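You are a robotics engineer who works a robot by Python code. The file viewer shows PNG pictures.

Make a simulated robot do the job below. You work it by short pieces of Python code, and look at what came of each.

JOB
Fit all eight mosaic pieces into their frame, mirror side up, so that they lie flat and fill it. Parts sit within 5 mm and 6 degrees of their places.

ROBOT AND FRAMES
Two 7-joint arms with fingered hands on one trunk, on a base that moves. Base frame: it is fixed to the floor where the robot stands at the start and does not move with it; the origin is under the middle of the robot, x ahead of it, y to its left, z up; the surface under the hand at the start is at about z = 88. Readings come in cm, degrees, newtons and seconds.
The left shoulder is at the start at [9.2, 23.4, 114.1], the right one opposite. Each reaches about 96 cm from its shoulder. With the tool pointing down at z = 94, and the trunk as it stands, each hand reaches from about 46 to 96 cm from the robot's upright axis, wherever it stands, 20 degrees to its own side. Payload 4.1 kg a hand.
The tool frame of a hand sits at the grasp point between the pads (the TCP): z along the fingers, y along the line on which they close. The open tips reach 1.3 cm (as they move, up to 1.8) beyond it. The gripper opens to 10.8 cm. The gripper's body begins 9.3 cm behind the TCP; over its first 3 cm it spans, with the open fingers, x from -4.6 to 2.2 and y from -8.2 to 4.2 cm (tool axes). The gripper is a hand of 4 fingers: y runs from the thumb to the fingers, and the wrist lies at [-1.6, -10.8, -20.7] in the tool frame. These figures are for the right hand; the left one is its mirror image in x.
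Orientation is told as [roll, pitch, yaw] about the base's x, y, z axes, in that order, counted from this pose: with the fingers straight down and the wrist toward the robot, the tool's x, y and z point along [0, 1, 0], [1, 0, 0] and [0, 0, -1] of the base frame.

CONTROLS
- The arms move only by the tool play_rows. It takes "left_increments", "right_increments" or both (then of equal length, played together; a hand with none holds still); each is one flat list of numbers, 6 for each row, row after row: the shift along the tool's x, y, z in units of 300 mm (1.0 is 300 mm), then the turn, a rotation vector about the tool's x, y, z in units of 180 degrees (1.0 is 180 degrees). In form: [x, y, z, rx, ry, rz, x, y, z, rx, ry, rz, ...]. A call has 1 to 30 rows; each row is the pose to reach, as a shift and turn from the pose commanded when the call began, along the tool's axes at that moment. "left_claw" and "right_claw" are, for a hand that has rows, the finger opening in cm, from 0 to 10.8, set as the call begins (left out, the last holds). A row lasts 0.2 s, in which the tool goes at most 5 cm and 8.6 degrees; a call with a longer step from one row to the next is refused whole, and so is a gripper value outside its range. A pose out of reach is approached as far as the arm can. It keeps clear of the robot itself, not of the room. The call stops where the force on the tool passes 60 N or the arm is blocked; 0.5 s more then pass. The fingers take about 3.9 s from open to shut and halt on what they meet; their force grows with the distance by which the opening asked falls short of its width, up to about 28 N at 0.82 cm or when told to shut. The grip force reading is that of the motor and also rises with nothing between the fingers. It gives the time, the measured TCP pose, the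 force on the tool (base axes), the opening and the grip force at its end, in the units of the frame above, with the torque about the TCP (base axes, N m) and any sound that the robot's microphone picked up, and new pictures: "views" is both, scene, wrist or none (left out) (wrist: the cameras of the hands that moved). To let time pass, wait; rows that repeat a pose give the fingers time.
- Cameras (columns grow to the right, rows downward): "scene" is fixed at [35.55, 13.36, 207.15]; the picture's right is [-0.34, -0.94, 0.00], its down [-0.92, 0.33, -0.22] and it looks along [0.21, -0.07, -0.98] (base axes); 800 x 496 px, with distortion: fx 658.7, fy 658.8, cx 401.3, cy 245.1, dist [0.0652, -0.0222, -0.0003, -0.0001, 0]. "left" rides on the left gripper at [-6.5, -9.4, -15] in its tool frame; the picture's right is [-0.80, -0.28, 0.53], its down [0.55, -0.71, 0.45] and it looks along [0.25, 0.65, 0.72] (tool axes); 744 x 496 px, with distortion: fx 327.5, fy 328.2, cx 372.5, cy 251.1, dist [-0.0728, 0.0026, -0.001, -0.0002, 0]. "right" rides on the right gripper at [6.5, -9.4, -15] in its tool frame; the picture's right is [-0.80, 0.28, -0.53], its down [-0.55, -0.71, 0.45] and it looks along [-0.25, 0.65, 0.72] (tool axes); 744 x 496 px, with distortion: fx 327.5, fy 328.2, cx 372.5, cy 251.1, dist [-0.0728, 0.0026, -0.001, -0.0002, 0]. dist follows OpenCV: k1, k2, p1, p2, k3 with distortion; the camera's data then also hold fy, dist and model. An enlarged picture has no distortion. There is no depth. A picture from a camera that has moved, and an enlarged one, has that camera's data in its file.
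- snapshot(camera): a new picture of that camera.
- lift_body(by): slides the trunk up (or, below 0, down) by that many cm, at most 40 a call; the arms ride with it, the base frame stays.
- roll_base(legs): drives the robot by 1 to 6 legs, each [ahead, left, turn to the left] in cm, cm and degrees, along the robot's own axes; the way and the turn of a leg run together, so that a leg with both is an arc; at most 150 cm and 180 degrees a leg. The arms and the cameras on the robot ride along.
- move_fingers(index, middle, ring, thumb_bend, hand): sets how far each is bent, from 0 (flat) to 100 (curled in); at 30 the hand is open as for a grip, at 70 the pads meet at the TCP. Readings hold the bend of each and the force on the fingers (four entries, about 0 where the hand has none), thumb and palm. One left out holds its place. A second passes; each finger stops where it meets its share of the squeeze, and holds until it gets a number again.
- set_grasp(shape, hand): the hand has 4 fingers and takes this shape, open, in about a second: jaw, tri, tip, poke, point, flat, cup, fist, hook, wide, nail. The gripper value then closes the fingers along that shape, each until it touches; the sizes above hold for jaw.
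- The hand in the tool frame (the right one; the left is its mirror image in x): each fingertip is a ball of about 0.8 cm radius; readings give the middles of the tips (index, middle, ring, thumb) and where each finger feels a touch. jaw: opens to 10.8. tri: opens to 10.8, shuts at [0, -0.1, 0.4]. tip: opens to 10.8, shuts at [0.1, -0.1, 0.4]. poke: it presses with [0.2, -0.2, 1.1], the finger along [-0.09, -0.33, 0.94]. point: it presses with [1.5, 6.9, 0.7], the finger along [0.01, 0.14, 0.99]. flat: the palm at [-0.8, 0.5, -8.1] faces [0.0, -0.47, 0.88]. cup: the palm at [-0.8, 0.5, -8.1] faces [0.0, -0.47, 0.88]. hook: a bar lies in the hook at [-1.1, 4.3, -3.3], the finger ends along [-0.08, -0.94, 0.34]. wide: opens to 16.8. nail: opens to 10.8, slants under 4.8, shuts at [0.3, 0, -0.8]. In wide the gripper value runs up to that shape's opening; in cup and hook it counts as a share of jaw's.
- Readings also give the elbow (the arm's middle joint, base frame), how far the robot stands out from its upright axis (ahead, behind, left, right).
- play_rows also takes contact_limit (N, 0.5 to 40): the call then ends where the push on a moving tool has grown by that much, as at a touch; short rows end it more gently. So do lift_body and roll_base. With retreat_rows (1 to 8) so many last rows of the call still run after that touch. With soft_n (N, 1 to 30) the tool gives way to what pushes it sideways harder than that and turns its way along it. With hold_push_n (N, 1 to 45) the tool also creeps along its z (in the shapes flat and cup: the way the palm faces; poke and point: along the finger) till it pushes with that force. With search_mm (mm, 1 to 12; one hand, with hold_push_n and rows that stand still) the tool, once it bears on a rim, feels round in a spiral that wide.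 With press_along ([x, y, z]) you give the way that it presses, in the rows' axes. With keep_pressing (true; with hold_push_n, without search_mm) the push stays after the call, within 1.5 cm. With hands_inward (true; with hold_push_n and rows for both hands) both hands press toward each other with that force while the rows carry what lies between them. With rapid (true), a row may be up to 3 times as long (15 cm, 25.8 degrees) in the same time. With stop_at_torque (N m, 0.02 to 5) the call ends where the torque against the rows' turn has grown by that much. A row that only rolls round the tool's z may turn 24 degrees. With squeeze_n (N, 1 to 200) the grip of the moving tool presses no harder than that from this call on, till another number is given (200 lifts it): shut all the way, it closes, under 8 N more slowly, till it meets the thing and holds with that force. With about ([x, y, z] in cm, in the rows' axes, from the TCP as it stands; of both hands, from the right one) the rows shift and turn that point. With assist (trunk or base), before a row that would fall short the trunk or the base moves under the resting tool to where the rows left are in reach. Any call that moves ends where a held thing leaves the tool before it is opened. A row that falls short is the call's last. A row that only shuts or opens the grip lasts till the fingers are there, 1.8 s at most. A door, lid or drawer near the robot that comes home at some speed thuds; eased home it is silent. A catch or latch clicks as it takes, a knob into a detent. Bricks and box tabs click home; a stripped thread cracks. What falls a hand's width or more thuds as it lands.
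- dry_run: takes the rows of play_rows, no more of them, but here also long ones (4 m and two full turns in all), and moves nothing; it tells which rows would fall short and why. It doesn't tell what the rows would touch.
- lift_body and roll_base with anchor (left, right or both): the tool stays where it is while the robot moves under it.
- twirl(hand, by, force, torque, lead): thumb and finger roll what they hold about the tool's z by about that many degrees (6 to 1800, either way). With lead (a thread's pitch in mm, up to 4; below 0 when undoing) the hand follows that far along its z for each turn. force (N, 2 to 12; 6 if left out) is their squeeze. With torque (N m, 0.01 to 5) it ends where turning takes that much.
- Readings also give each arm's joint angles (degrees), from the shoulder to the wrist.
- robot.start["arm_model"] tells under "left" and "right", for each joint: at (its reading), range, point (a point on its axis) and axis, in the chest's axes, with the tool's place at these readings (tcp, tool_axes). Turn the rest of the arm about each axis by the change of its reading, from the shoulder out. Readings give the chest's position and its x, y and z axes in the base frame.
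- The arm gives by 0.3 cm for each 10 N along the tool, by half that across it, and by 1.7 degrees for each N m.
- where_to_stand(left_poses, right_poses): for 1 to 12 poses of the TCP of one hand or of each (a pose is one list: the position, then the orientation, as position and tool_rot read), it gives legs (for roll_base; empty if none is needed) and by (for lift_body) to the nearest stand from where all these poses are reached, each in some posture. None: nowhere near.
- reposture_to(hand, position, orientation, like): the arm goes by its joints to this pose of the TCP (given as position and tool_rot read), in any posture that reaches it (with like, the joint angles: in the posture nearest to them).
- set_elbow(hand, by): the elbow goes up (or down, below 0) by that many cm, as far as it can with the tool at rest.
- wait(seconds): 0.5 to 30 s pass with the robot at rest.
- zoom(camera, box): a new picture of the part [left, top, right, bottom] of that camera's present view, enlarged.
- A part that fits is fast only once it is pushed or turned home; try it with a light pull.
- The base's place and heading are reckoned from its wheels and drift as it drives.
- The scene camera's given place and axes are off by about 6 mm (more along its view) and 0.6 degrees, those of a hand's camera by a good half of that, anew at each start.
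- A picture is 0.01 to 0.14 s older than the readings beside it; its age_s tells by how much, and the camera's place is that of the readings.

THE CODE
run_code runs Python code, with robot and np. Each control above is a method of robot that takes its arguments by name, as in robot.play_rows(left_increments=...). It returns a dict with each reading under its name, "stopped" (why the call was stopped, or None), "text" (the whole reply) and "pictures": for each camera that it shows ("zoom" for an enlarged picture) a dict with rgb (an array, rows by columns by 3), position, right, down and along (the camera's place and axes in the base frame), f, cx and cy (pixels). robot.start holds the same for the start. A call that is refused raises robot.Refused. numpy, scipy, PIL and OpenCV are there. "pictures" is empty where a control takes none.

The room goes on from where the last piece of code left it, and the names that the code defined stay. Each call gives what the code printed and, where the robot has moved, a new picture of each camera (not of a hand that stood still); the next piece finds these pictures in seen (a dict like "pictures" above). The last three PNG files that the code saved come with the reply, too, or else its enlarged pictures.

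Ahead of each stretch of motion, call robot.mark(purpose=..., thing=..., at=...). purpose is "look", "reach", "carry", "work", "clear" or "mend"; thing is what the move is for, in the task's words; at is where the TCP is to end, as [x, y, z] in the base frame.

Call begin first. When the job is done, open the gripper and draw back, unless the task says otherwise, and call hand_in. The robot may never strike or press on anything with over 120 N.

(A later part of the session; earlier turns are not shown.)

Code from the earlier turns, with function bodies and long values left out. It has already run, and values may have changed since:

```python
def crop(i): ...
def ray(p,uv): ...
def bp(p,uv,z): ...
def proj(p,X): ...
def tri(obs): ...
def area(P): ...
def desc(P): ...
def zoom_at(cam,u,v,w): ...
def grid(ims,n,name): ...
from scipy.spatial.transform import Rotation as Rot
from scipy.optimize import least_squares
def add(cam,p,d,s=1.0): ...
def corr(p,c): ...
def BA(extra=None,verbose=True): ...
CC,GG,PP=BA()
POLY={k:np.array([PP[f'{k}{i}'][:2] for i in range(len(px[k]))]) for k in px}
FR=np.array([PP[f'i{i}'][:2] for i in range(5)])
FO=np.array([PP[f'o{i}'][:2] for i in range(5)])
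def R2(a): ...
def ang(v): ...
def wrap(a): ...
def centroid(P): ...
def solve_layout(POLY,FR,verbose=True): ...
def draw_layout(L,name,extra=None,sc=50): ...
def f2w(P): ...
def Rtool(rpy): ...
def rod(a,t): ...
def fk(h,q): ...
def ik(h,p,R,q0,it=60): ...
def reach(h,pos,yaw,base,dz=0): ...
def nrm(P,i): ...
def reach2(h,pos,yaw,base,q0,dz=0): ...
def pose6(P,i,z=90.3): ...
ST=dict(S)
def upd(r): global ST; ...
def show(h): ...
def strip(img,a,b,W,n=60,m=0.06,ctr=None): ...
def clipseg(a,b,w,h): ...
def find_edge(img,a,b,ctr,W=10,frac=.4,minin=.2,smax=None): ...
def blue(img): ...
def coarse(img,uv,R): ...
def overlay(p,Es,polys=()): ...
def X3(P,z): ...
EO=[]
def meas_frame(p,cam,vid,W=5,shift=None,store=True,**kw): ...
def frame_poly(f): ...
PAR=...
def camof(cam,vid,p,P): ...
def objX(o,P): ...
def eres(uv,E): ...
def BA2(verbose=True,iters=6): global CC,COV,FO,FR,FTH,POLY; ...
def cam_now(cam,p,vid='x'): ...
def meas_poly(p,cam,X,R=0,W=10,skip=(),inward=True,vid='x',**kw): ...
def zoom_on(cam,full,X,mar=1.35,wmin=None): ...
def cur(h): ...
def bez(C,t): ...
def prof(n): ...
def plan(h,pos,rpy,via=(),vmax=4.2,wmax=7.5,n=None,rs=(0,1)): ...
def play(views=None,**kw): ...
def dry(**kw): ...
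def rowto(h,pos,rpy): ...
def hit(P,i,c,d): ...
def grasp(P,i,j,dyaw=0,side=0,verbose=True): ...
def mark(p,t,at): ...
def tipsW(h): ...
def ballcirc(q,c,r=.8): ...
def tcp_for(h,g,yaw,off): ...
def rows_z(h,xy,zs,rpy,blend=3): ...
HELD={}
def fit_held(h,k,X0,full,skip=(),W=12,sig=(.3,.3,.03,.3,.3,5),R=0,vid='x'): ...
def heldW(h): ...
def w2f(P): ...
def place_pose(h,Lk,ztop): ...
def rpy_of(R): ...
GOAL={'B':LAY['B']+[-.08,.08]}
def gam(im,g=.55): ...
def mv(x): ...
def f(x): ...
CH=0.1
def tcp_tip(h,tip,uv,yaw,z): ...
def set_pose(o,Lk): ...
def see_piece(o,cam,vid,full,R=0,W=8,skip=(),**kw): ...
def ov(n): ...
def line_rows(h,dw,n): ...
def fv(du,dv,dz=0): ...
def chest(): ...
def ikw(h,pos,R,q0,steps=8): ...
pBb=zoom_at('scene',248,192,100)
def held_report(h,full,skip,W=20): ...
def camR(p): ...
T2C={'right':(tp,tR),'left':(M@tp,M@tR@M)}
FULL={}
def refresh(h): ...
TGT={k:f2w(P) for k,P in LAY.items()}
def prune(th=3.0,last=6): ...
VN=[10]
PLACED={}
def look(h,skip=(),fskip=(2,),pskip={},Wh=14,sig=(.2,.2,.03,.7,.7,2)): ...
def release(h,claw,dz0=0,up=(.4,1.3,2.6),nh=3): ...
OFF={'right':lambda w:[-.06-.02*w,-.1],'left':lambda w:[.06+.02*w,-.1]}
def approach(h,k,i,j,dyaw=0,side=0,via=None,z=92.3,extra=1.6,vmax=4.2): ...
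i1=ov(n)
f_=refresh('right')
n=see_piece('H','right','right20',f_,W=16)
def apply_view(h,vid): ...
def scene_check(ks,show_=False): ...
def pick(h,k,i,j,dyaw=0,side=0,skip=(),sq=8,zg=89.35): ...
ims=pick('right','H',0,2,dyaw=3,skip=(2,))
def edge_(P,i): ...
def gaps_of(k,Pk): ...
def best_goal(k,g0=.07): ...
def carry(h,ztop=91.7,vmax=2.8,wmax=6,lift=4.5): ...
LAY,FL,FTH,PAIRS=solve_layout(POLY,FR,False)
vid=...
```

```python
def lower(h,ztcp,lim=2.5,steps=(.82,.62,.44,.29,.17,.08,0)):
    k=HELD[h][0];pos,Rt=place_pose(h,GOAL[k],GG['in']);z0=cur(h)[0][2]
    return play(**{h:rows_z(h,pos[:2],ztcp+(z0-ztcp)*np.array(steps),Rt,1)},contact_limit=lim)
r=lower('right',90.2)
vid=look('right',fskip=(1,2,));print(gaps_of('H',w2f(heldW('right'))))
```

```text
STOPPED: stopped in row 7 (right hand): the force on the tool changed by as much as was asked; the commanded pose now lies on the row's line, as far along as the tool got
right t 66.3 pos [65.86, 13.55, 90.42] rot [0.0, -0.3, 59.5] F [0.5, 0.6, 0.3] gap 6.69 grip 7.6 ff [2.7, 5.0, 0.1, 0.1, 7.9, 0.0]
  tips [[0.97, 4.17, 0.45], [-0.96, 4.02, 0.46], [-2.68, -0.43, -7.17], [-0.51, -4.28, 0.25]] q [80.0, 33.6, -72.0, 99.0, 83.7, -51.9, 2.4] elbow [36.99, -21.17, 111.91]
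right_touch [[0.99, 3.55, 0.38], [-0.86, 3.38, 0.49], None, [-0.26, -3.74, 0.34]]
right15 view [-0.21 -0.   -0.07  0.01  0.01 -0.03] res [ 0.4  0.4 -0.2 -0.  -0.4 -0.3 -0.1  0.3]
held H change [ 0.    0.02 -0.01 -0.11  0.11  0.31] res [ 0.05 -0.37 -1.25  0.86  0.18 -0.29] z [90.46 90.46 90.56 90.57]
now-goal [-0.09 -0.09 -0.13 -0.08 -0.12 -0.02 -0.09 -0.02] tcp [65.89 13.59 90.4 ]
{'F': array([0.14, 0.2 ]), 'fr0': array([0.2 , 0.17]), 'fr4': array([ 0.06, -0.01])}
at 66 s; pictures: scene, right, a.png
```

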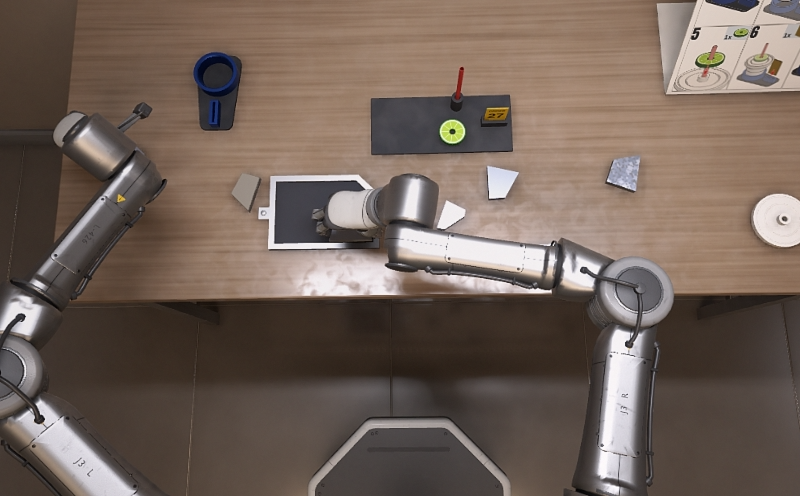

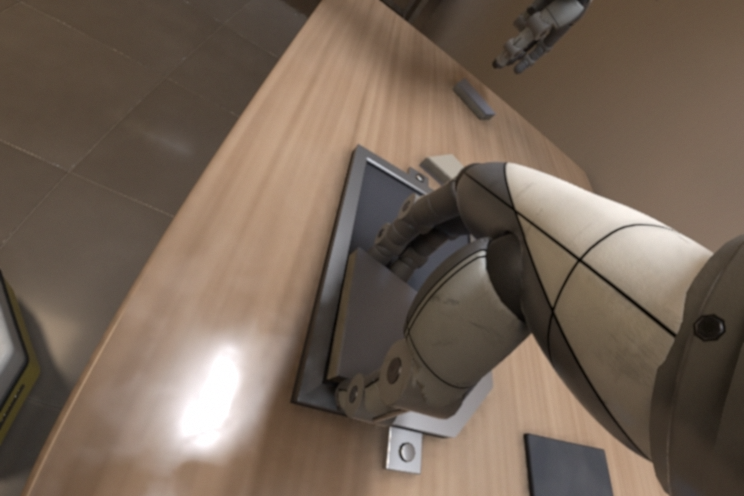

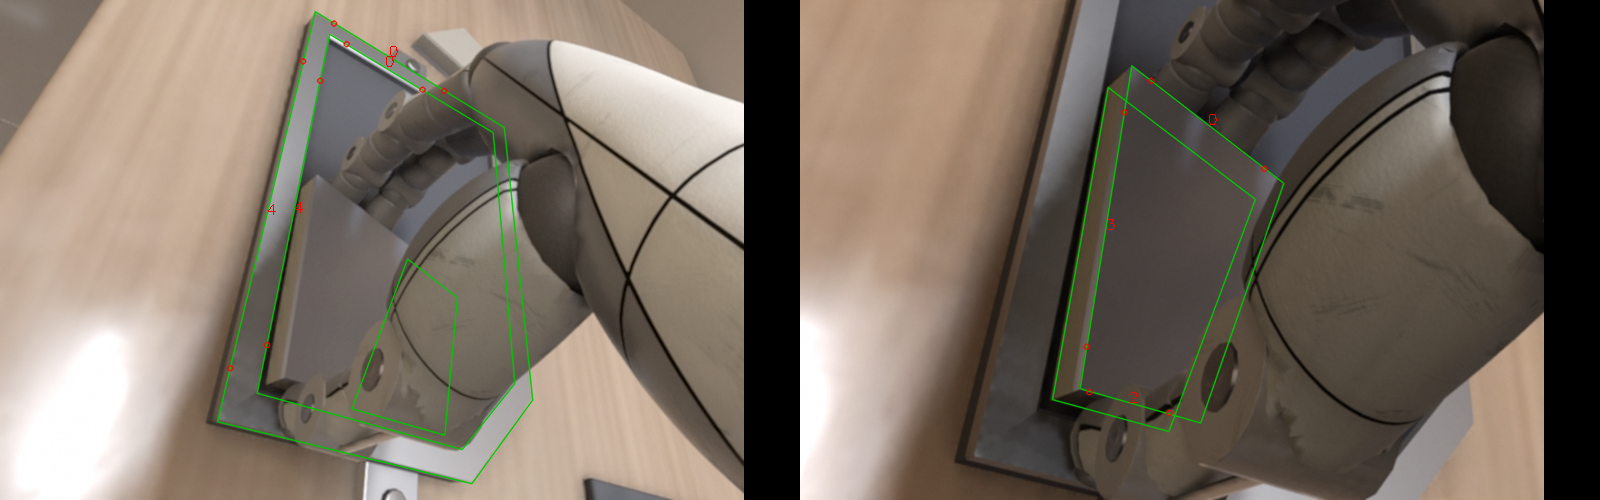

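```python
release('right',8.2,0)
vid=look('right',fskip=(1,2));n=see_piece(PLACED['H'],'right',vid,FULL['right'],W=14);BA2(False);print('H',(w2f(objX(PLACED['H'],PAR))-LAY['H']).ravel(),gaps_of('H',w2f(objX(PLACED['H'],PAR))))
f_=refresh('scene');p=zoom_on('scene',f_,X3(FO,89),1.1)
grid([ov(n),overlay(p,[],[proj(cam_now('scene',p),objX(o,PAR)) for o in PLACED.values()])],2,'a.png')
for dy,sd in ((0,0),(3,0),(0,-.3),(0,.3)): grasp(POLY['C'],0,3,dy,sd)
```

```text
right t 68.9 pos [65.94, 13.5, 92.92] rot [0.0, -0.5, 59.4] F [0.4, -0.5, 0.2] gap 8.26 grip 0.1 ff [0.1, 0.0, 0.0, 0.1, 0.1, 0.1]
  tips [[0.94, 4.94, 0.41], [-0.94, 4.81, 0.43], [-2.63, -0.78, -5.99], [-0.56, -4.94, 0.3]] q [81.7, 34.4, -70.4, 99.5, 85.7, -53.6, 2.7] elbow [36.87, -21.18, 113.18]
right17 view [-0.25 -0.05 -0.03  0.    0.02 -0.02] res [ 0.2  0.1 -0.2 -0.5  0.2 -0.2 -0.7  0.   0.2  0.3 -0.3  0.3]
H [-0.02 -0.08 -0.03 -0.08 -0.03 -0.07 -0.02 -0.07] {'F': array([0.15, 0.16]), 'fr0': array([0.12, 0.12]), 'fr4': array([0.03, 0.02])}
fingers at 1.99 of 3.98, thumb at 0.25 of 1.45, width 5.19 yaw -47.3 [62.7  -4.46]
fingers at 1.87 of 3.98, thumb at 0.09 of 1.45, width 5.15 yaw -44.3 [62.7  -4.49]
fingers at 2.29 of 3.98, thumb at -0.06 of 1.45, width 5.10 yaw -47.3 [62.51 -4.69]
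fingers at 1.69 of 3.98, thumb at 0.56 of 1.45, width 5.27 yaw -47.3 [62.89 -4.22]
at 69 s; pictures: scene, right, a.png
```

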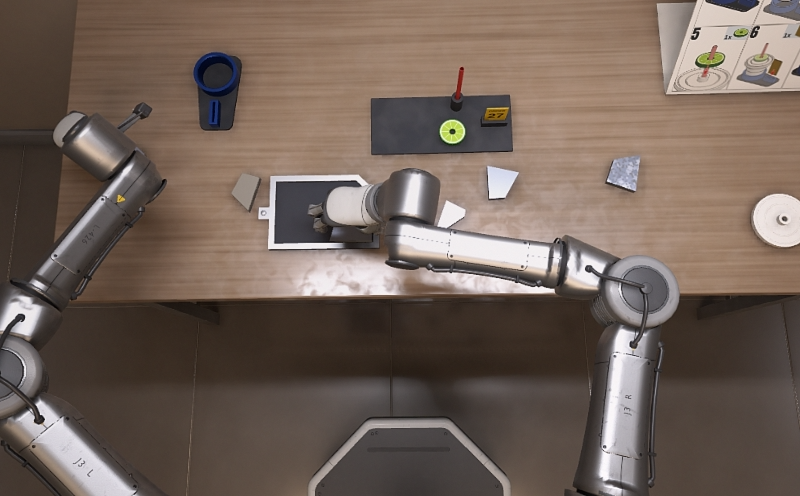

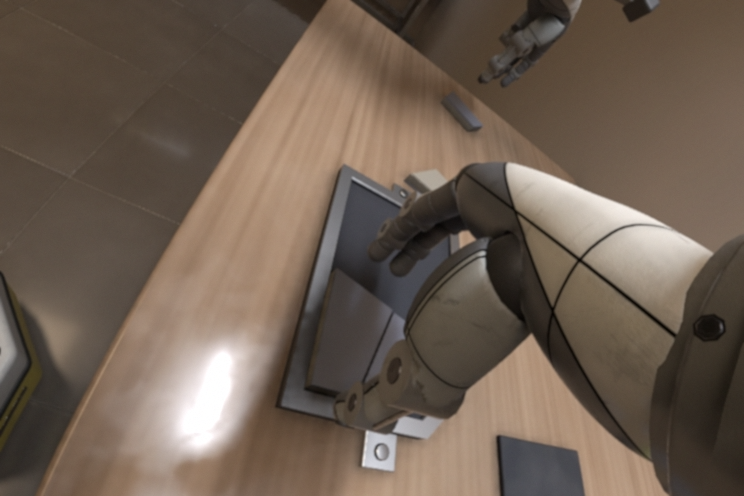

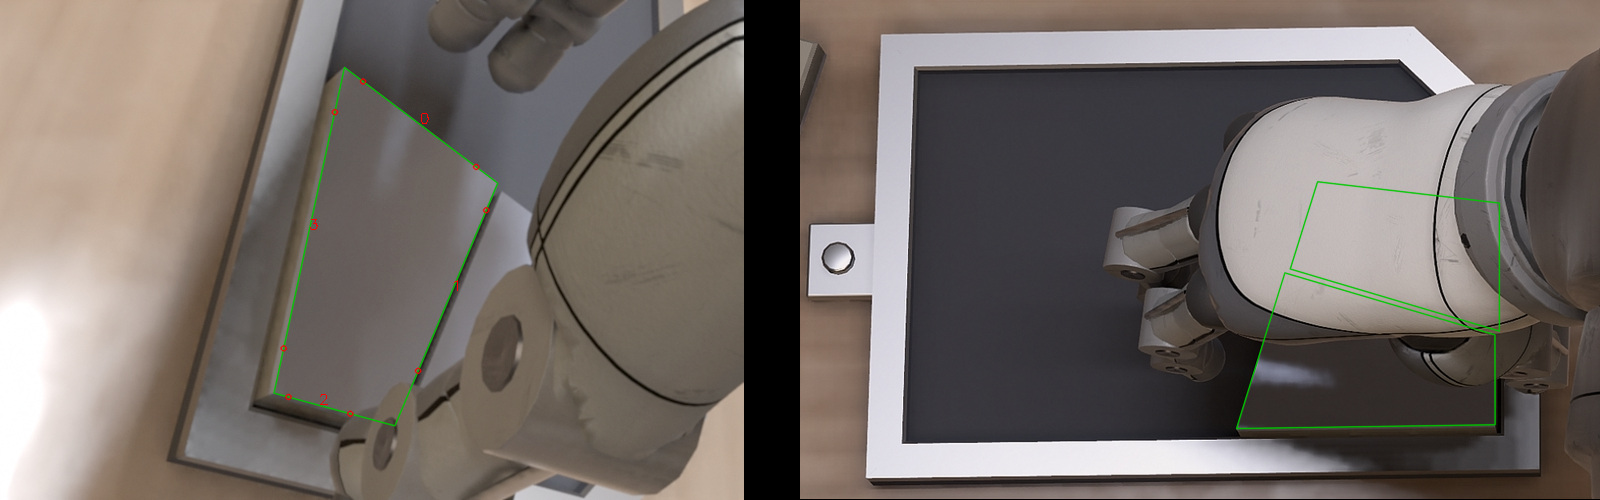

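```python
GR=approach('right','C',0,3,dyaw=-2,side=.3)
if GR:
    f_=refresh('right');n=see_piece('C','right','right21',f_,W=18);ims=[ov(n)]+scene_check('FH');apply_view('right','right21');grid(ims,3,'a.png')
```

```text
fingers at 1.77 of 3.98, thumb at 0.67 of 1.45, width 5.31 yaw -49.3 [62.89 -4.2 ]
dry: every row is in reach
right fingertips at the last pose, as now bent (base frame): [[66.8, -7.2, 88.7], [65.3, -8.4, 88.7], [60.3, -5.4, 95.1], [59.3, -0.8, 88.8]]
right t 73.0 pos [62.89, -4.38, 92.14] rot [0.0, 0.1, -49.4] F [0.2, 0.2, -0.4] gap 6.88 grip 0.1 ff [0.1, 0.0, 0.0, 0.1, 0.0, 0.1]
  tips [[0.87, 4.24, 0.45], [-1.06, 4.15, 0.43], [-2.67, -0.76, -5.94], [-0.39, -4.18, 0.39]] q [81.1, 41.5, -78.4, 113.5, 53.5, -100.9, 117.4] elbow [34.03, -24.98, 113.63]
F off nominal [ 0.11 -0.05  0.11 -0.06  0.11 -0.06  0.11 -0.05]
H off nominal [-0.02 -0.1  -0.03 -0.1  -0.03 -0.09 -0.02 -0.09]
right21 [-0.04  0.03  0.04 -0.01  0.01 -0.02] tcp [63.02 -4.28 92.27]
at 73 s; pictures: scene, right
```

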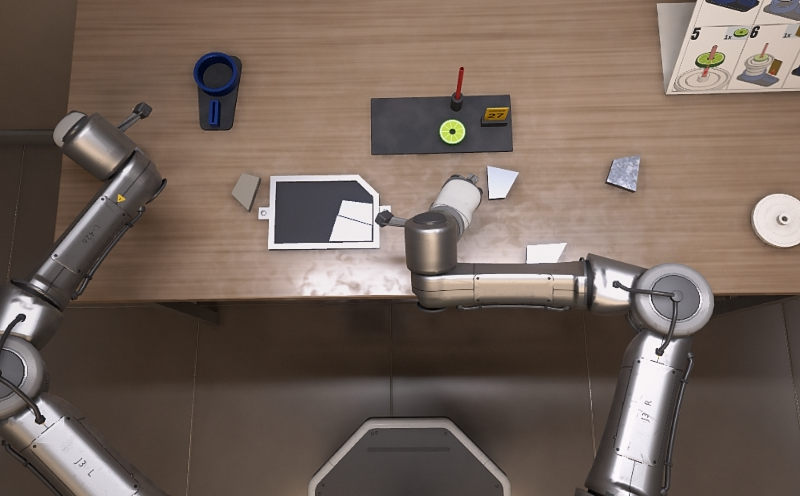

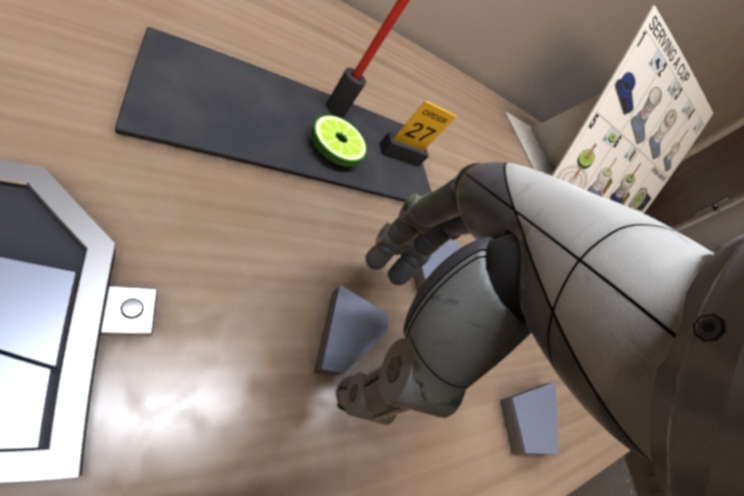

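```python
ims=pick('right','C',0,3,dyaw=-2,side=.3,skip=(3,),zg=89.42);grid(ims,2,'a.png')
```

```text
fingers at 1.77 of 3.98, thumb at 0.67 of 1.45, width 5.31 yaw -49.3 [62.89 -4.21]
right t 75.4 pos [62.84, -4.12, 89.25] rot [0.0, 0.1, -49.4] F [-0.2, 0.2, 1.5] gap 6.88 grip 0.1 ff [0.2, 1.0, 0.0, 0.0, 0.0, 0.0]
  tips [[0.87, 4.24, 0.45], [-1.06, 4.15, 0.43], [-2.67, -0.76, -5.94], [-0.39, -4.18, 0.39]] q [78.8, 40.2, -80.1, 112.6, 50.4, -99.7, 118.1] elbow [34.22, -24.44, 111.83]
right_touch [None, [-1.47, 4.11, 1.21], None, None]
right t 77.3 pos [62.86, -4.14, 89.26] rot [0.1, 0.1, -49.4] F [0.3, -0.6, 3.0] gap 4.78 grip 7.9 ff [4.5, 5.8, 0.0, 0.0, 7.4, 0.0]
  tips [[0.94, 3.08, 0.44], [-0.89, 3.14, 0.36], [-2.75, -0.66, -6.43], [-0.28, -3.35, 0.27]] q [78.7, 40.2, -80.0, 112.5, 50.4, -99.7, 118.0] elbow [34.0, -24.61, 112.09]
right_touch [[1.03, 2.75, 0.58], [-1.15, 2.75, 0.68], None, [-0.16, -2.68, 0.34]]
held C change [ 0.07  0.27 -0.01  0.06 -0.01 -1.13] res [ 0.16 -0.18 -0.07  0.1 ] z [89.37 89.37 89.37 89.37 89.37]
right t 78.2 pos [62.98, -4.07, 90.19] rot [0.1, 0.2, -49.4] F [0.4, -0.5, -0.8] gap 4.78 grip 7.9 ff [3.7, 4.0, 0.1, 0.0, 7.4, 0.1]
  tips [[0.94, 3.08, 0.44], [-0.89, 3.14, 0.36], [-2.72, -0.44, -7.14], [-0.28, -3.35, 0.27]] q [79.3, 40.5, -79.3, 112.8, 51.3, -100.3, 117.7] elbow [34.18, -24.38, 112.41]
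right_touch [[0.91, 2.48, 0.42], [-0.87, 2.46, 0.46], None, [-0.06, -2.73, 0.28]]
held C change [-0.01  0.01 -0.    1.42 -0.35 -0.  ] res [ 0.08 -0.08 -0.04  0.05] z [90.25 90.16 90.18 90.29 90.33]
  in-tool shift [-0.   -0.02  0.  ] t 78.2
at 78 s; pictures: scene, right, a.png
```

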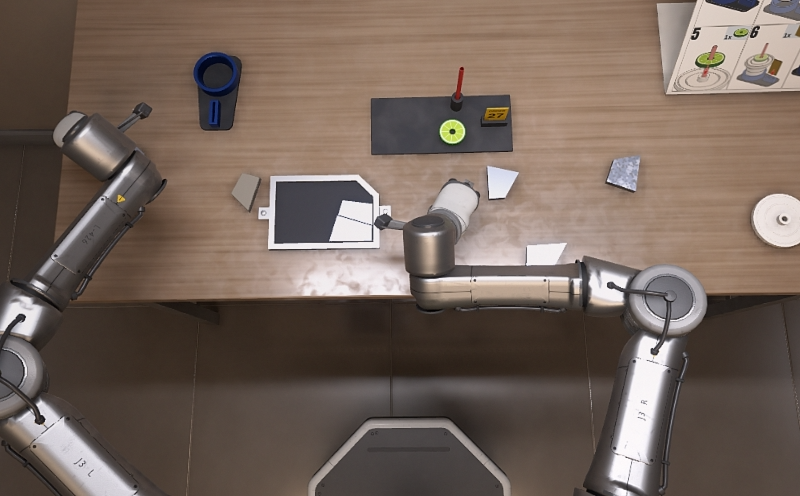

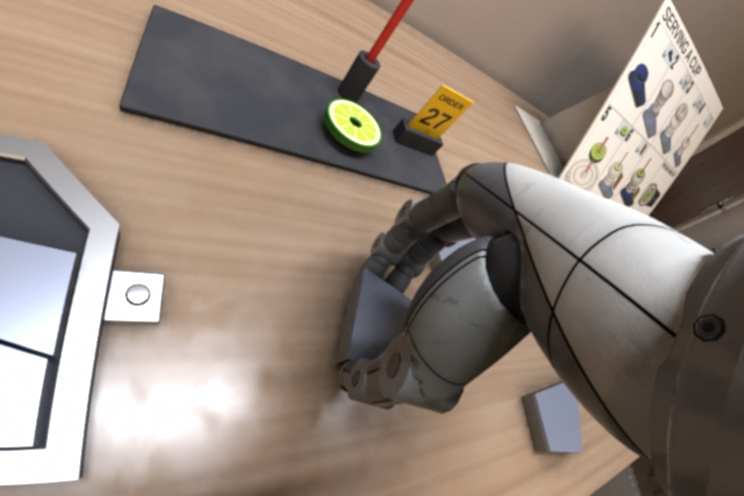

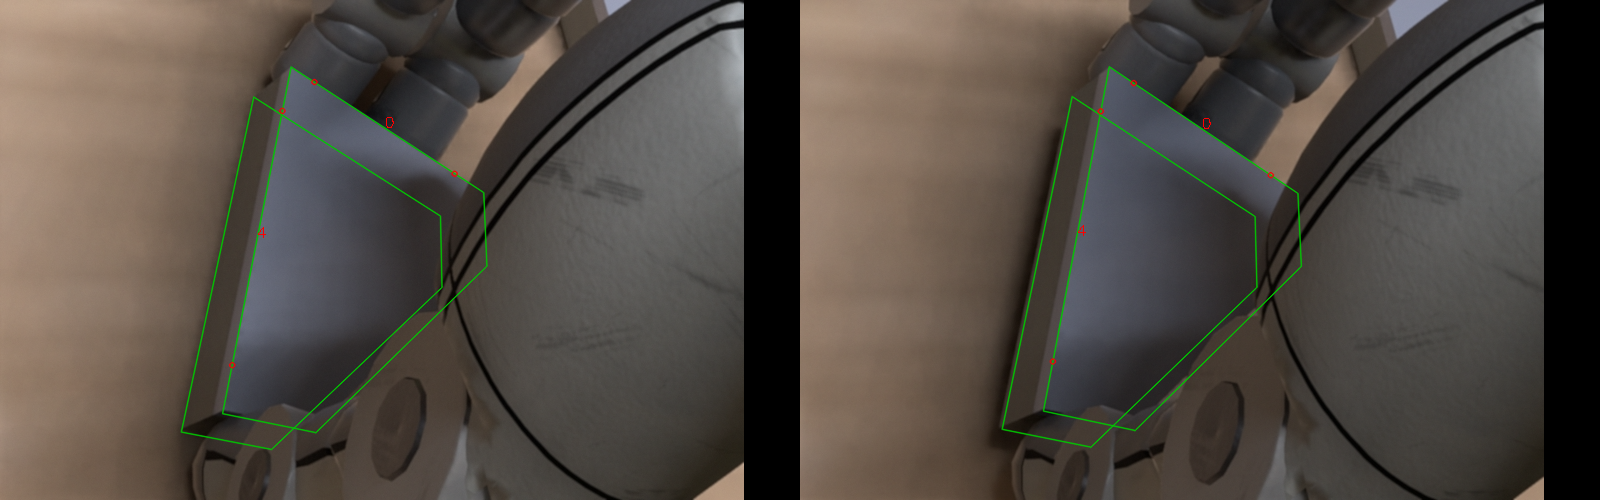

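```python
def held_report(h,full,skip,W=20):
    old=HELD[h][1].copy();im=fit_held(h,HELD[h][0],heldW(h),full,skip=skip,W=W,sig=(.3,.3,.03,.3,.3,3));print('  in-tool shift',HELD[h][1].mean(0)-old.mean(0),'t',ST['time']);return im
X=heldW('right');X[:,2]=X[:,2].mean();fit_held('right','C',X,FULL['right'],skip=(3,),sig=(.2,.2,.03,.3,.3,2))
best_goal('C',.1)
if carry('right',ztop=91.8,lift=3.5): vid=look('right',fskip=(1,2),skip=(1,2),sig=(.2,.2,.03,.3,.3,2));print(gaps_of('C',w2f(heldW('right'))))
```

```text
held C change [ 0.04 -0.05 -0.06  1.88 -0.32  0.1 ] res [-0.16 -0.05  0.   -3.05 -0.21 -0.25 -0.51 -1.26] z [90.19 90.09 90.1  90.24 90.28]
goal C [-0.   -0.02 -0.13] {'F': array([0.12, 0.12]), 'fr2': array([0.11, 0.11]), 'fr1': array([0.11, 0.11]), 'fr0': array([0.09, 0.1 ])}
[72.25 10.3  91.74] [-1.45 -0.99 53.47]
22
dry: every row is in reach
right fingertips at the last pose, as now bent (base frame): [[73.3, 13.3, 91.5], [74.7, 12.3, 91.6], [73.8, 8.4, 99.1], [70.5, 7.5, 91.5]]
right t 83.9 pos [72.18, 10.35, 92.05] rot [-1.6, -1.2, 53.8] F [0.7, 0.5, -0.6] gap 4.67 grip 8.0 ff [3.6, 3.7, 0.0, 0.0, 7.0, 0.0]
  tips [[0.94, 2.93, 0.46], [-0.89, 3.14, 0.36], [-2.72, -0.44, -7.14], [-0.31, -3.38, 0.34]] q [85.5, 32.6, -76.4, 87.5, 89.6, -47.5, -1.5] elbow [37.89, -19.58, 114.88]
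right_touch [[0.99, 2.46, 0.47], [-0.99, 2.47, 0.41], None, [-0.03, -2.83, 0.28]]
right18 view [-0.06  0.03  0.01  0.03  0.   -0.01] res [ 0.3  0.3 -0.4 -0.9 -0.5  0.2 -0.5 -0.4  0.7  0.2  0.3 -0.1]
held C change [-0.04 -0.02 -0.01 -0.09 -0.25  0.49] res [-0.98  0.69 -0.73  0.56  0.49 -0.6 ] z [92.03 92.06 92.06 92.03 92.02]
now-goal [ 0.01 -0.16 -0.04 -0.15 -0.04 -0.13 -0.01 -0.09  0.01 -0.09] tcp [72.18 10.36 91.98]
{'F': array([ 0.03, -0.03]), 'fr2': array([0.26, 0.25]), 'fr1': array([0.23, 0.18]), 'fr0': array([0.1 , 0.09])}
at 84 s; pictures: scene, right, a.png
```

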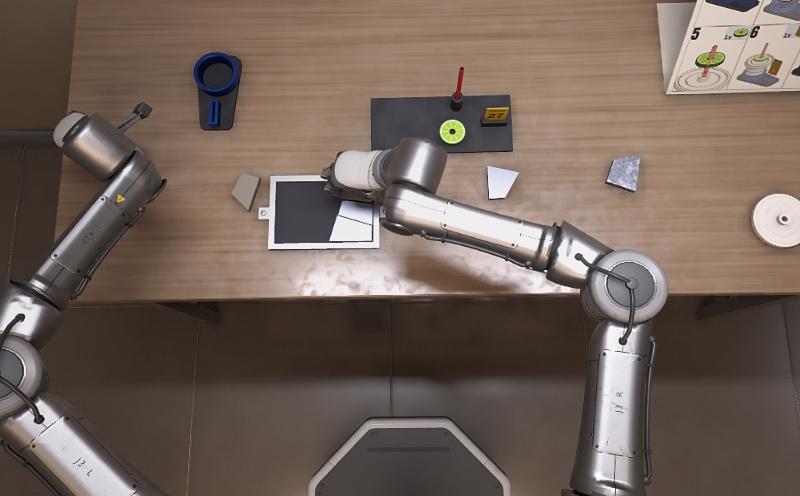

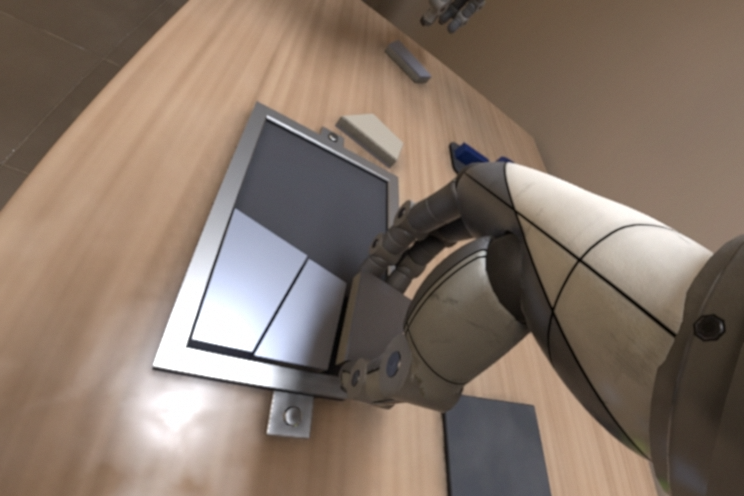

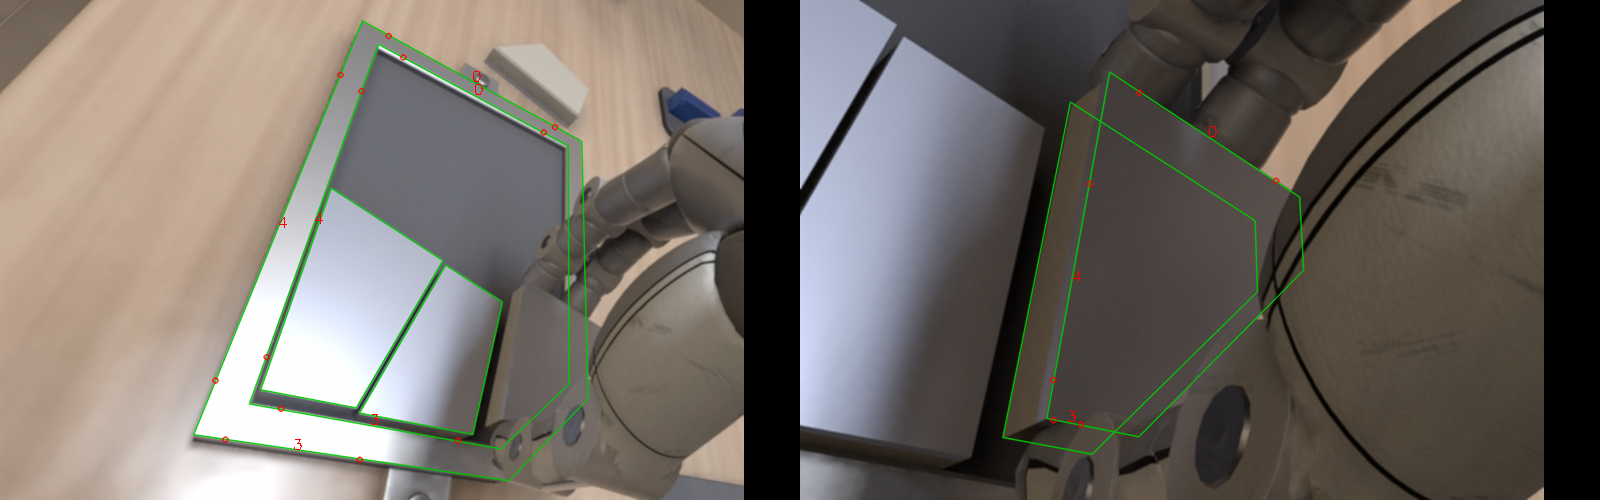

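```python
k,A=HELD['right'];print(A);A=A.copy();A[:,2]=-.12;HELD['right']=(k,A)
fit_held('right','C',heldW('right'),FULL['right'],skip=(1,2),sig=(.2,.2,.03,.3,.3,2),vid=vid);print((w2f(heldW('right'))-GOAL['C']).ravel())
r=lower('right',90.3)
vid=look('right',fskip=(1,2),skip=(1,2),sig=(.2,.2,.03,.3,.3,2));print(gaps_of('C',w2f(heldW('right'))))
```

```text
[[ 1.63  2.39 -0.05]
 [-2.35  2.5   0.04]
 [-2.74  1.27  0.03]
 [-0.74 -2.66 -0.08]
 [ 0.64 -3.1  -0.11]]
held C change [-0.05 -0.08 -0.   -0.    0.07 -0.1 ] res [ 0.17 -0.21 -0.1   0.12] z [92.1  92.21 92.2  92.07 92.03]
[ 0.1  -0.18  0.06 -0.18  0.06 -0.16  0.09 -0.12  0.1  -0.12]
right t 85.8 pos [72.33, 10.31, 90.4] rot [-0.2, -0.2, 53.1] F [-0.1, -0.1, 2.3] gap 4.7 grip 7.8 ff [3.9, 3.7, 0.1, 0.0, 9.9, 0.0]
  tips [[0.97, 3.02, 0.41], [-0.89, 3.14, 0.36], [-2.72, -0.44, -7.14], [-0.31, -3.38, 0.34]] q [85.4, 31.2, -77.6, 85.1, 91.3, -47.4, -2.4] elbow [38.27, -18.73, 114.58]
right_touch [[1.05, 2.55, 0.36], [-1.01, 2.49, 0.39], None, [-0.15, -3.0, 0.45]]
right19 view [-0.07  0.05  0.01  0.03  0.    0.05] res [ 0.2  0.3 -0.2 -0.8 -0.3  0.  -0.6 -0.3  1.6  0.3  0.5 -0.3]
held C change [ 0.02 -0.02  0.    0.01  0.05 -0.37] res [ 0.14 -0.15 -0.17  0.17] z [90.55 90.57 90.57 90.57 90.56]
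now-goal [-0.03  0.06 -0.01  0.05 -0.01  0.04 -0.03  0.02 -0.04  0.03] tcp [72.37 10.42 90.44]
{'F': array([0.14, 0.18]), 'fr2': array([0.07, 0.08]), 'fr1': array([0.09, 0.11]), 'fr0': array([0.12, 0.14])}
at 86 s; pictures: scene, right, a.png
```

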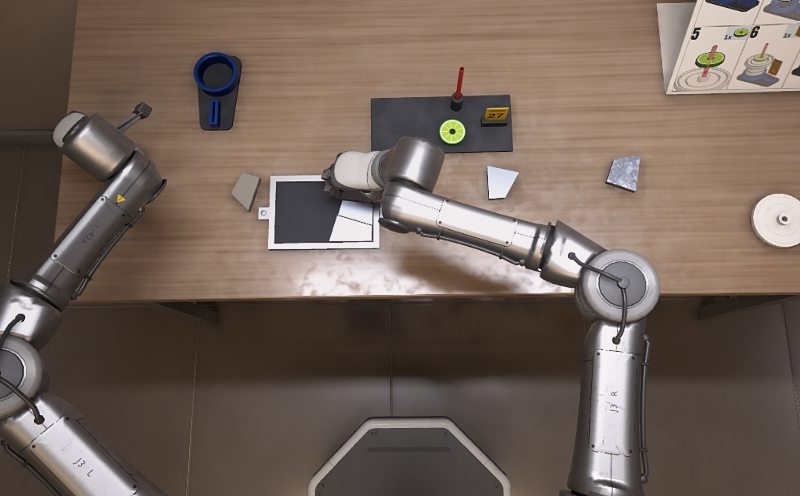

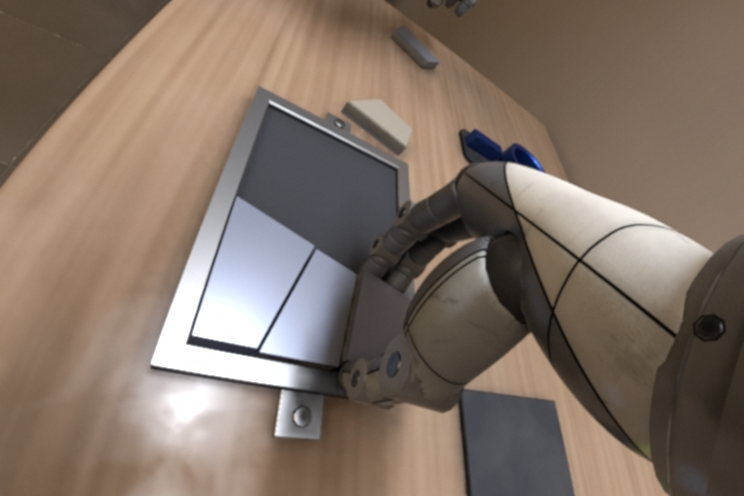

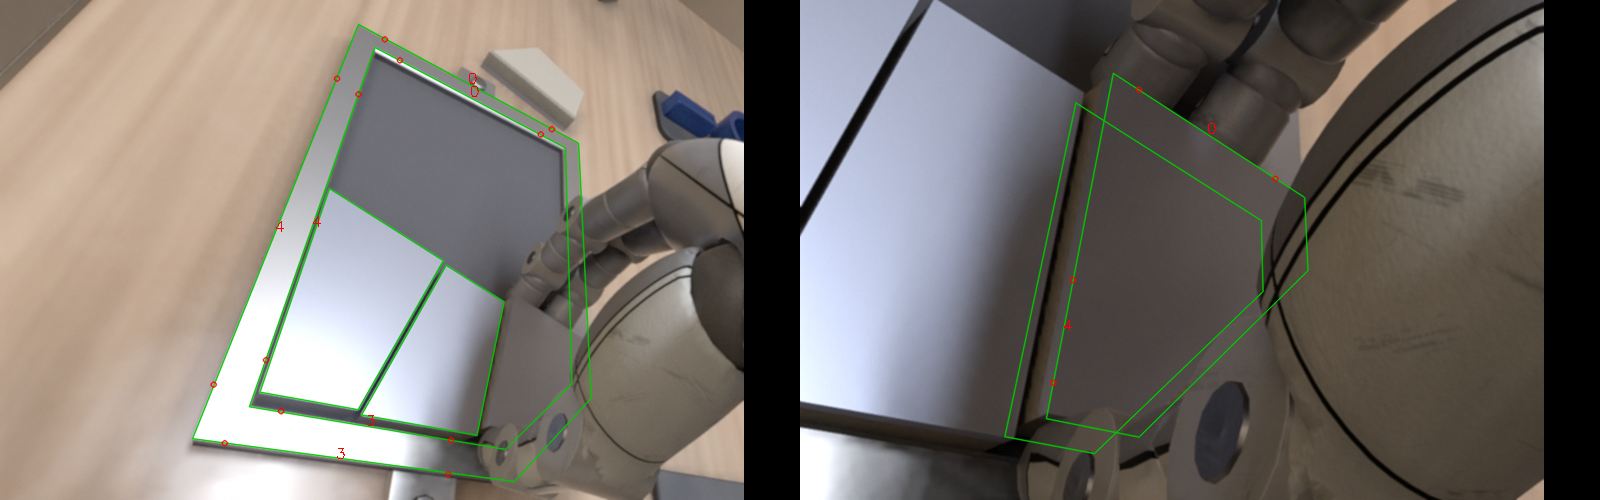

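```python
release('right',6.3,0.05,up=(.4,1.4,3.0))
vid=look('right',fskip=(1,2));n=see_piece(PLACED['C'],'right',vid,FULL['right'],W=14);BA2(False);print('C',(w2f(objX(PLACED['C'],PAR))-LAY['C']).ravel(),gaps_of('C',w2f(objX(PLACED['C'],PAR))))
# overturned B: outline at the shoulder of its bevel
q=cam_now('scene',pBb);TH=1.4
Vb=bp(q,[(504,145),(413,419)],88.0);print(w2f(Vb))
VB=LAY['B']-LAY['B'][0];VBm=VB*[-1,1];t=ang(Vb[1]-Vb[0])-ang(VBm[3]);BW=VBm@R2(t).T;BW+=Vb[:,:2].mean(0)-BW[[0,3]].mean(0);print(BW,w2f(BW))
p=zoom_on('right',FULL['right'],X3(BW,89));qr=cam_now('right',p,vid)
grid([ov(n),overlay({'rgb':gam(pBb['rgb'],.7)},[],[proj(q,X3(BW,z)) for z in (88,89.15)]),overlay(p,[],[proj(qr,X3(BW,z)) for z in (88,89.15)]),gam(zoom_at('right',452,30,100)['rgb'])],2,'a.png')
```

```text
right t 88.3 pos [72.35, 10.21, 93.29] rot [-0.3, -0.3, 53.1] F [-0.4, 0.5, -0.8] gap 6.39 grip 0.0 ff [0.0, 0.0, 0.0, 0.1, 0.1, 0.0]
  tips [[1.03, 3.87, 0.47], [-0.93, 3.93, 0.41], [-2.72, -0.77, -6.0], [-0.42, -4.04, 0.32]] q [87.2, 32.2, -75.8, 85.6, 93.0, -49.7, -2.4] elbow [38.42, -19.28, 115.85]
right21 view [-0.08  0.01 -0.01  0.01  0.    0.07] res [ 0.3  0.2 -0.3 -0.9 -0.2 -0.  -0.3 -0.4  0.3  0.3  0.5 -0.3]
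C [-0.25  0.01 -0.17 -0.02 -0.17 -0.04 -0.24 -0.1  -0.27 -0.1 ] {'F': array([0.01, 0.12]), 'fr2': array([0.11, 0.14]), 'fr1': array([0.24, 0.33]), 'fr0': array([0.32, 0.36])}
[[-3.02 12.8 ]
 [-4.91  6.12]]
[[82.07 26.39]
 [84.07 29.26]
 [80.81 32.47]
 [76.43 30.32]] [[-3.03 12.77]
 [-6.39 13.72]
 [-8.36  9.6 ]
 [-4.9   6.16]]
at 88 s; pictures: scene, right, a.png
```

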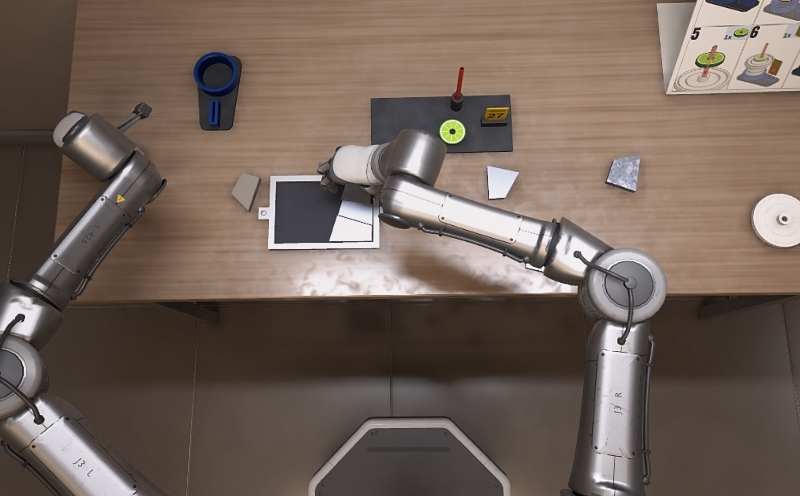

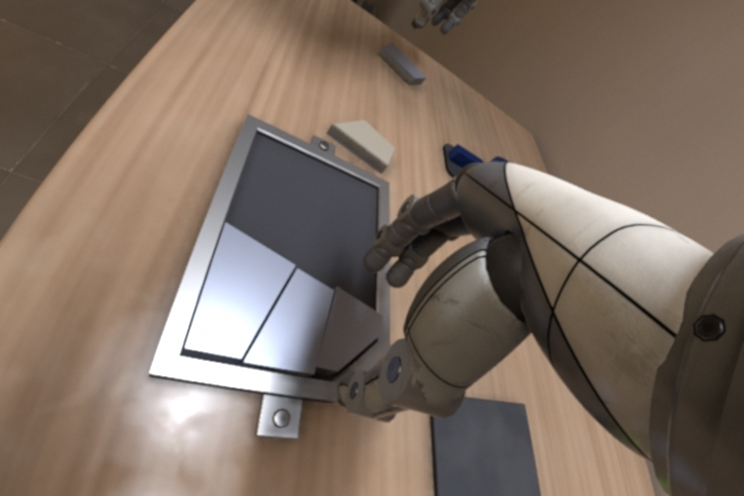

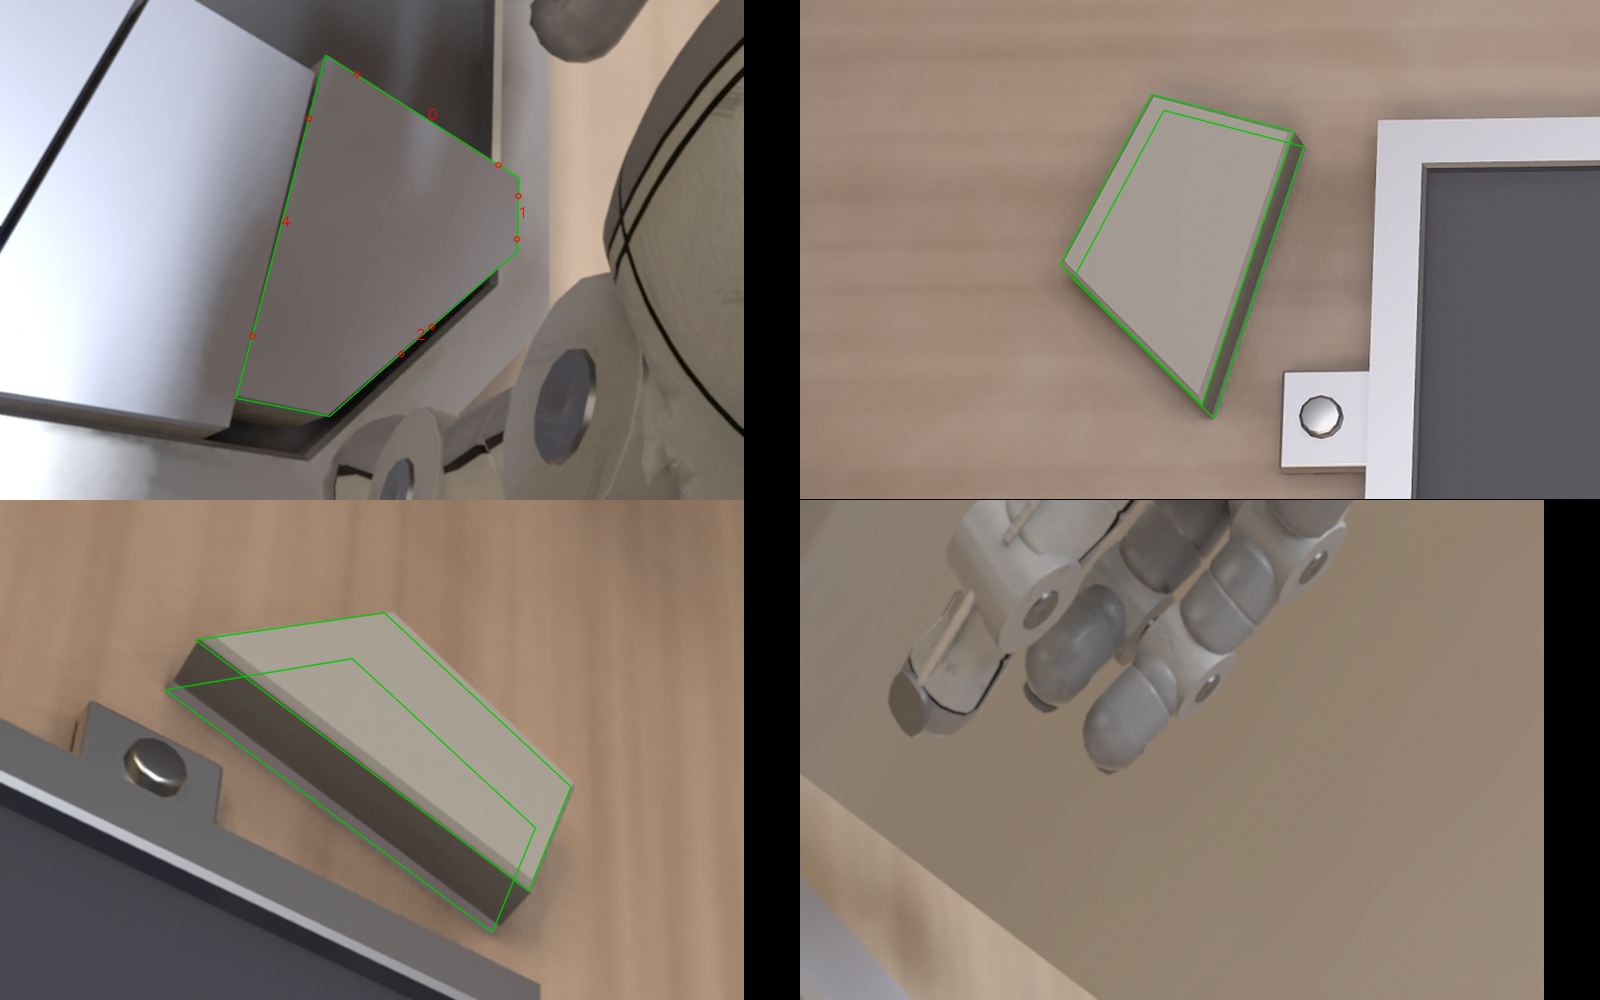

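```python
for i_,e in enumerate(EO):
    if e[1]=='right21' and e[3]=='C': EO[i_]=(e[0],'right21a',*e[2:])
VN[0]=30;BA2(False);print('C',(w2f(objX(PLACED['C'],PAR))-LAY['C']).ravel())
fit_held('right','C',objX(PLACED['C'],PAR),FULL['right'],sig=(.3,.3,.5,8,8,3),vid='right21',W=6);del HELD['right']
un=lambda v:np.array(v,float)/np.linalg.norm(v)
a_=un(LAY['B'][1]-LAY['B'][0]);BL=np.c_[VB@a_,VB@[a_[1],-a_[0]],np.zeros(4)];print(BL)  # piece frame: a,b, third axis = into the body
def PF(o,a,b): return np.array(o,float),np.stack([un(a),un(b),np.cross(un(a),un(b))],1)
F_down=PF([*BW[0],87.97],[*(BW[1]-BW[0]),0],[-(BW[1]-BW[0])[1],(BW[1]-BW[0])[0],0]);print(F_down)
def F_stand(x,y,psi): a=np.r_[R2(psi)[:,0],0];return PF(np.array([x,y,87.97])-1.75*a,a,[0,0,1])
def F_in(L,z): W_=f2w(L);a=W_[1]-W_[0];return PF([*W_[0],z],[*a,0],[a[1],-a[0],0])
def tool_in_piece(h,side,phi,depth,s=3.25):
    c5,s5=np.cos(np.radians(4.9)),np.sin(np.radians(4.9));y=np.array([c5,-s5,0]);b=np.array([s5,c5,0]);n=np.array([0,0,-1.])
    z=side*n*np.cos(np.radians(phi))-b*np.sin(np.radians(phi));R=np.stack([np.cross(y,z),y,z],1)
    mid=np.array([0,s,depth])+y*2.01
    return mid-R@np.array([(-.05 if h=='right' else .05),-.12,.36]),R
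def comp(F,T): return F[0]+F[1]@T[0],F[1]@T[1]
T1=tool_in_piece('right',1,35,.95);T2=tool_in_piece('left',-1,32,.45)
c,Rc=chest()
def rep(h,pose,q0):
    q,e,m=ikw(h,*pose,np.array(q0));pts=fk(h,q)[2]@Rc.T+c;return q,f"{'ok' if e<.01 else 'XX'} m{m:.0f} q{q.round(0)} elbow z {pts[3][2]:.0f} wrist {pts[5].round(0)}"
q1,s_=rep('right',comp(F_down,T1),ST['right_joint angles']);print('pick',s_)
for xy_ in ((76,34),(72,36)):
  for psi in (40,20,0,-20,-40):
    print(xy_,psi,'R',rep('right',comp(F_stand(*xy_,psi),T1),q1)[1]);q2,s_=rep('left',comp(F_stand(*xy_,psi),T2),ST['left_joint angles']);print('       L',s_)
print('place',rep('left',comp(F_in(LAY['B'],90.5),T2),q2)[1])
```

```text
C [-0.25  0.01 -0.17 -0.02 -0.17 -0.05 -0.24 -0.11 -0.26 -0.1 ]
held C change [-0.    0.01  0.02 -0.38  0.47 -0.29] res [ 0.    0.08  0.14 -0.22  0.32 -0.35  0.08  0.01 -0.28  0.21] z [89.97 89.96 89.97 90.01 90.02]
[[0.   0.   0.  ]
 [3.5  0.   0.  ]
 [4.27 4.51 0.  ]
 [0.   6.88 0.  ]]
(array([82.07, 26.39, 87.97]), array([[ 0.57, -0.82,  0.  ],
       [ 0.82,  0.57, -0.  ],
       [ 0.  ,  0.  ,  1.  ]]))
pick ok m21 q[ 90.  -2. -86.  61.  43. -50.  22.] elbow z 110 wrist [ 66.  28. 107.]
(76, 34) 40 R XX m12 q[ 83. -11. -24.  23.  90. -72.  -3.] elbow z 108 wrist [ 76.  13. 103.]
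       L ok m20 q[ 14.  29. -10. 124.   1. -76. 107.] elbow z 81 wrist [ 57.  42. 102.]
(76, 34) 20 R ok m23 q[ 77.  -0. -51.  47.  99. -49.  25.] elbow z 105 wrist [ 74.  13. 103.]
       L ok m22 q[ 13.  53. -16. 122.  26. -53. 109.] elbow z 90 wrist [ 61.  48. 102.]
(76, 34) 0 R ok m31 q[ 70.   8. -64.  74.  57. -35.  81.] elbow z 101 wrist [ 67.  15. 103.]
       L ok m30 q[ 29.  80. -46. 114.  48. -17. 104.] elbow z 107 wrist [ 66.  52. 102.]
(76, 34) -20 R ok m25 q[ 60.   2. -58.  81.  20. -51. 109.] elbow z 94 wrist [ 61.  19. 103.]
       L ok m44 q[ 29.  69. -25. 100. 107. -42.  36.] elbow z 102 wrist [ 73.  54. 102.]
(76, 34) -40 R ok m17 q[ 56.  -6. -58.  80.  -1. -68. 127.] elbow z 92 wrist [ 56.  25. 103.]
       L ok m40 q[ 36.  54. -12.  82. 111. -75.  15.] elbow z 98 wrist [ 80.  54. 102.]
(72, 36) 40 R XX m9 q[ 86. -14. -24.  17.  93. -73.  -6.] elbow z 110 wrist [ 75.  15. 103.]
       L ok m13 q[  8.  30.  -9. 131.   1. -78. 108.] elbow z 80 wrist [ 53.  44. 102.]
(72, 36) 20 R ok m28 q[ 74.   5. -58.  65.  92. -42.  40.] elbow z 103 wrist [ 70.  15. 103.]
       L ok m16 q[  5.  55. -13. 128.  25. -53. 110.] elbow z 91 wrist [ 57.  50. 102.]
(72, 36) 0 R ok m31 q[ 65.   8. -63.  83.  47. -40.  89.] elbow z 98 wrist [ 63.  17. 103.]
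       L ok m24 q[ 18.  83. -38. 120.  44. -17. 107.] elbow z 107 wrist [ 62.  54. 102.]
(72, 36) -20 R ok m24 q[ 56.   1. -59.  88.  15. -57. 112.] elbow z 92 wrist [ 57.  21. 103.]
       L ok m36 q[ 21.  74. -22. 108. 109. -38.  37.] elbow z 104 wrist [ 69.  56. 102.]
(72, 36) -40 R ok m16 q[ 53.  -7. -60.  86.  -4. -74. 128.] elbow z 90 wrist [ 52.  27. 103.]
       L ok m42 q[ 28.  58.  -8.  91. 112. -73.  18.] elbow z 97 wrist [ 76.  56. 102.]
place ok m32 q[ 44.  55. -36. 112.  70. -59. -43.] elbow z 100 wrist [ 70.  36. 109.]
at 88 s; pictures: 209_zoom.png
```

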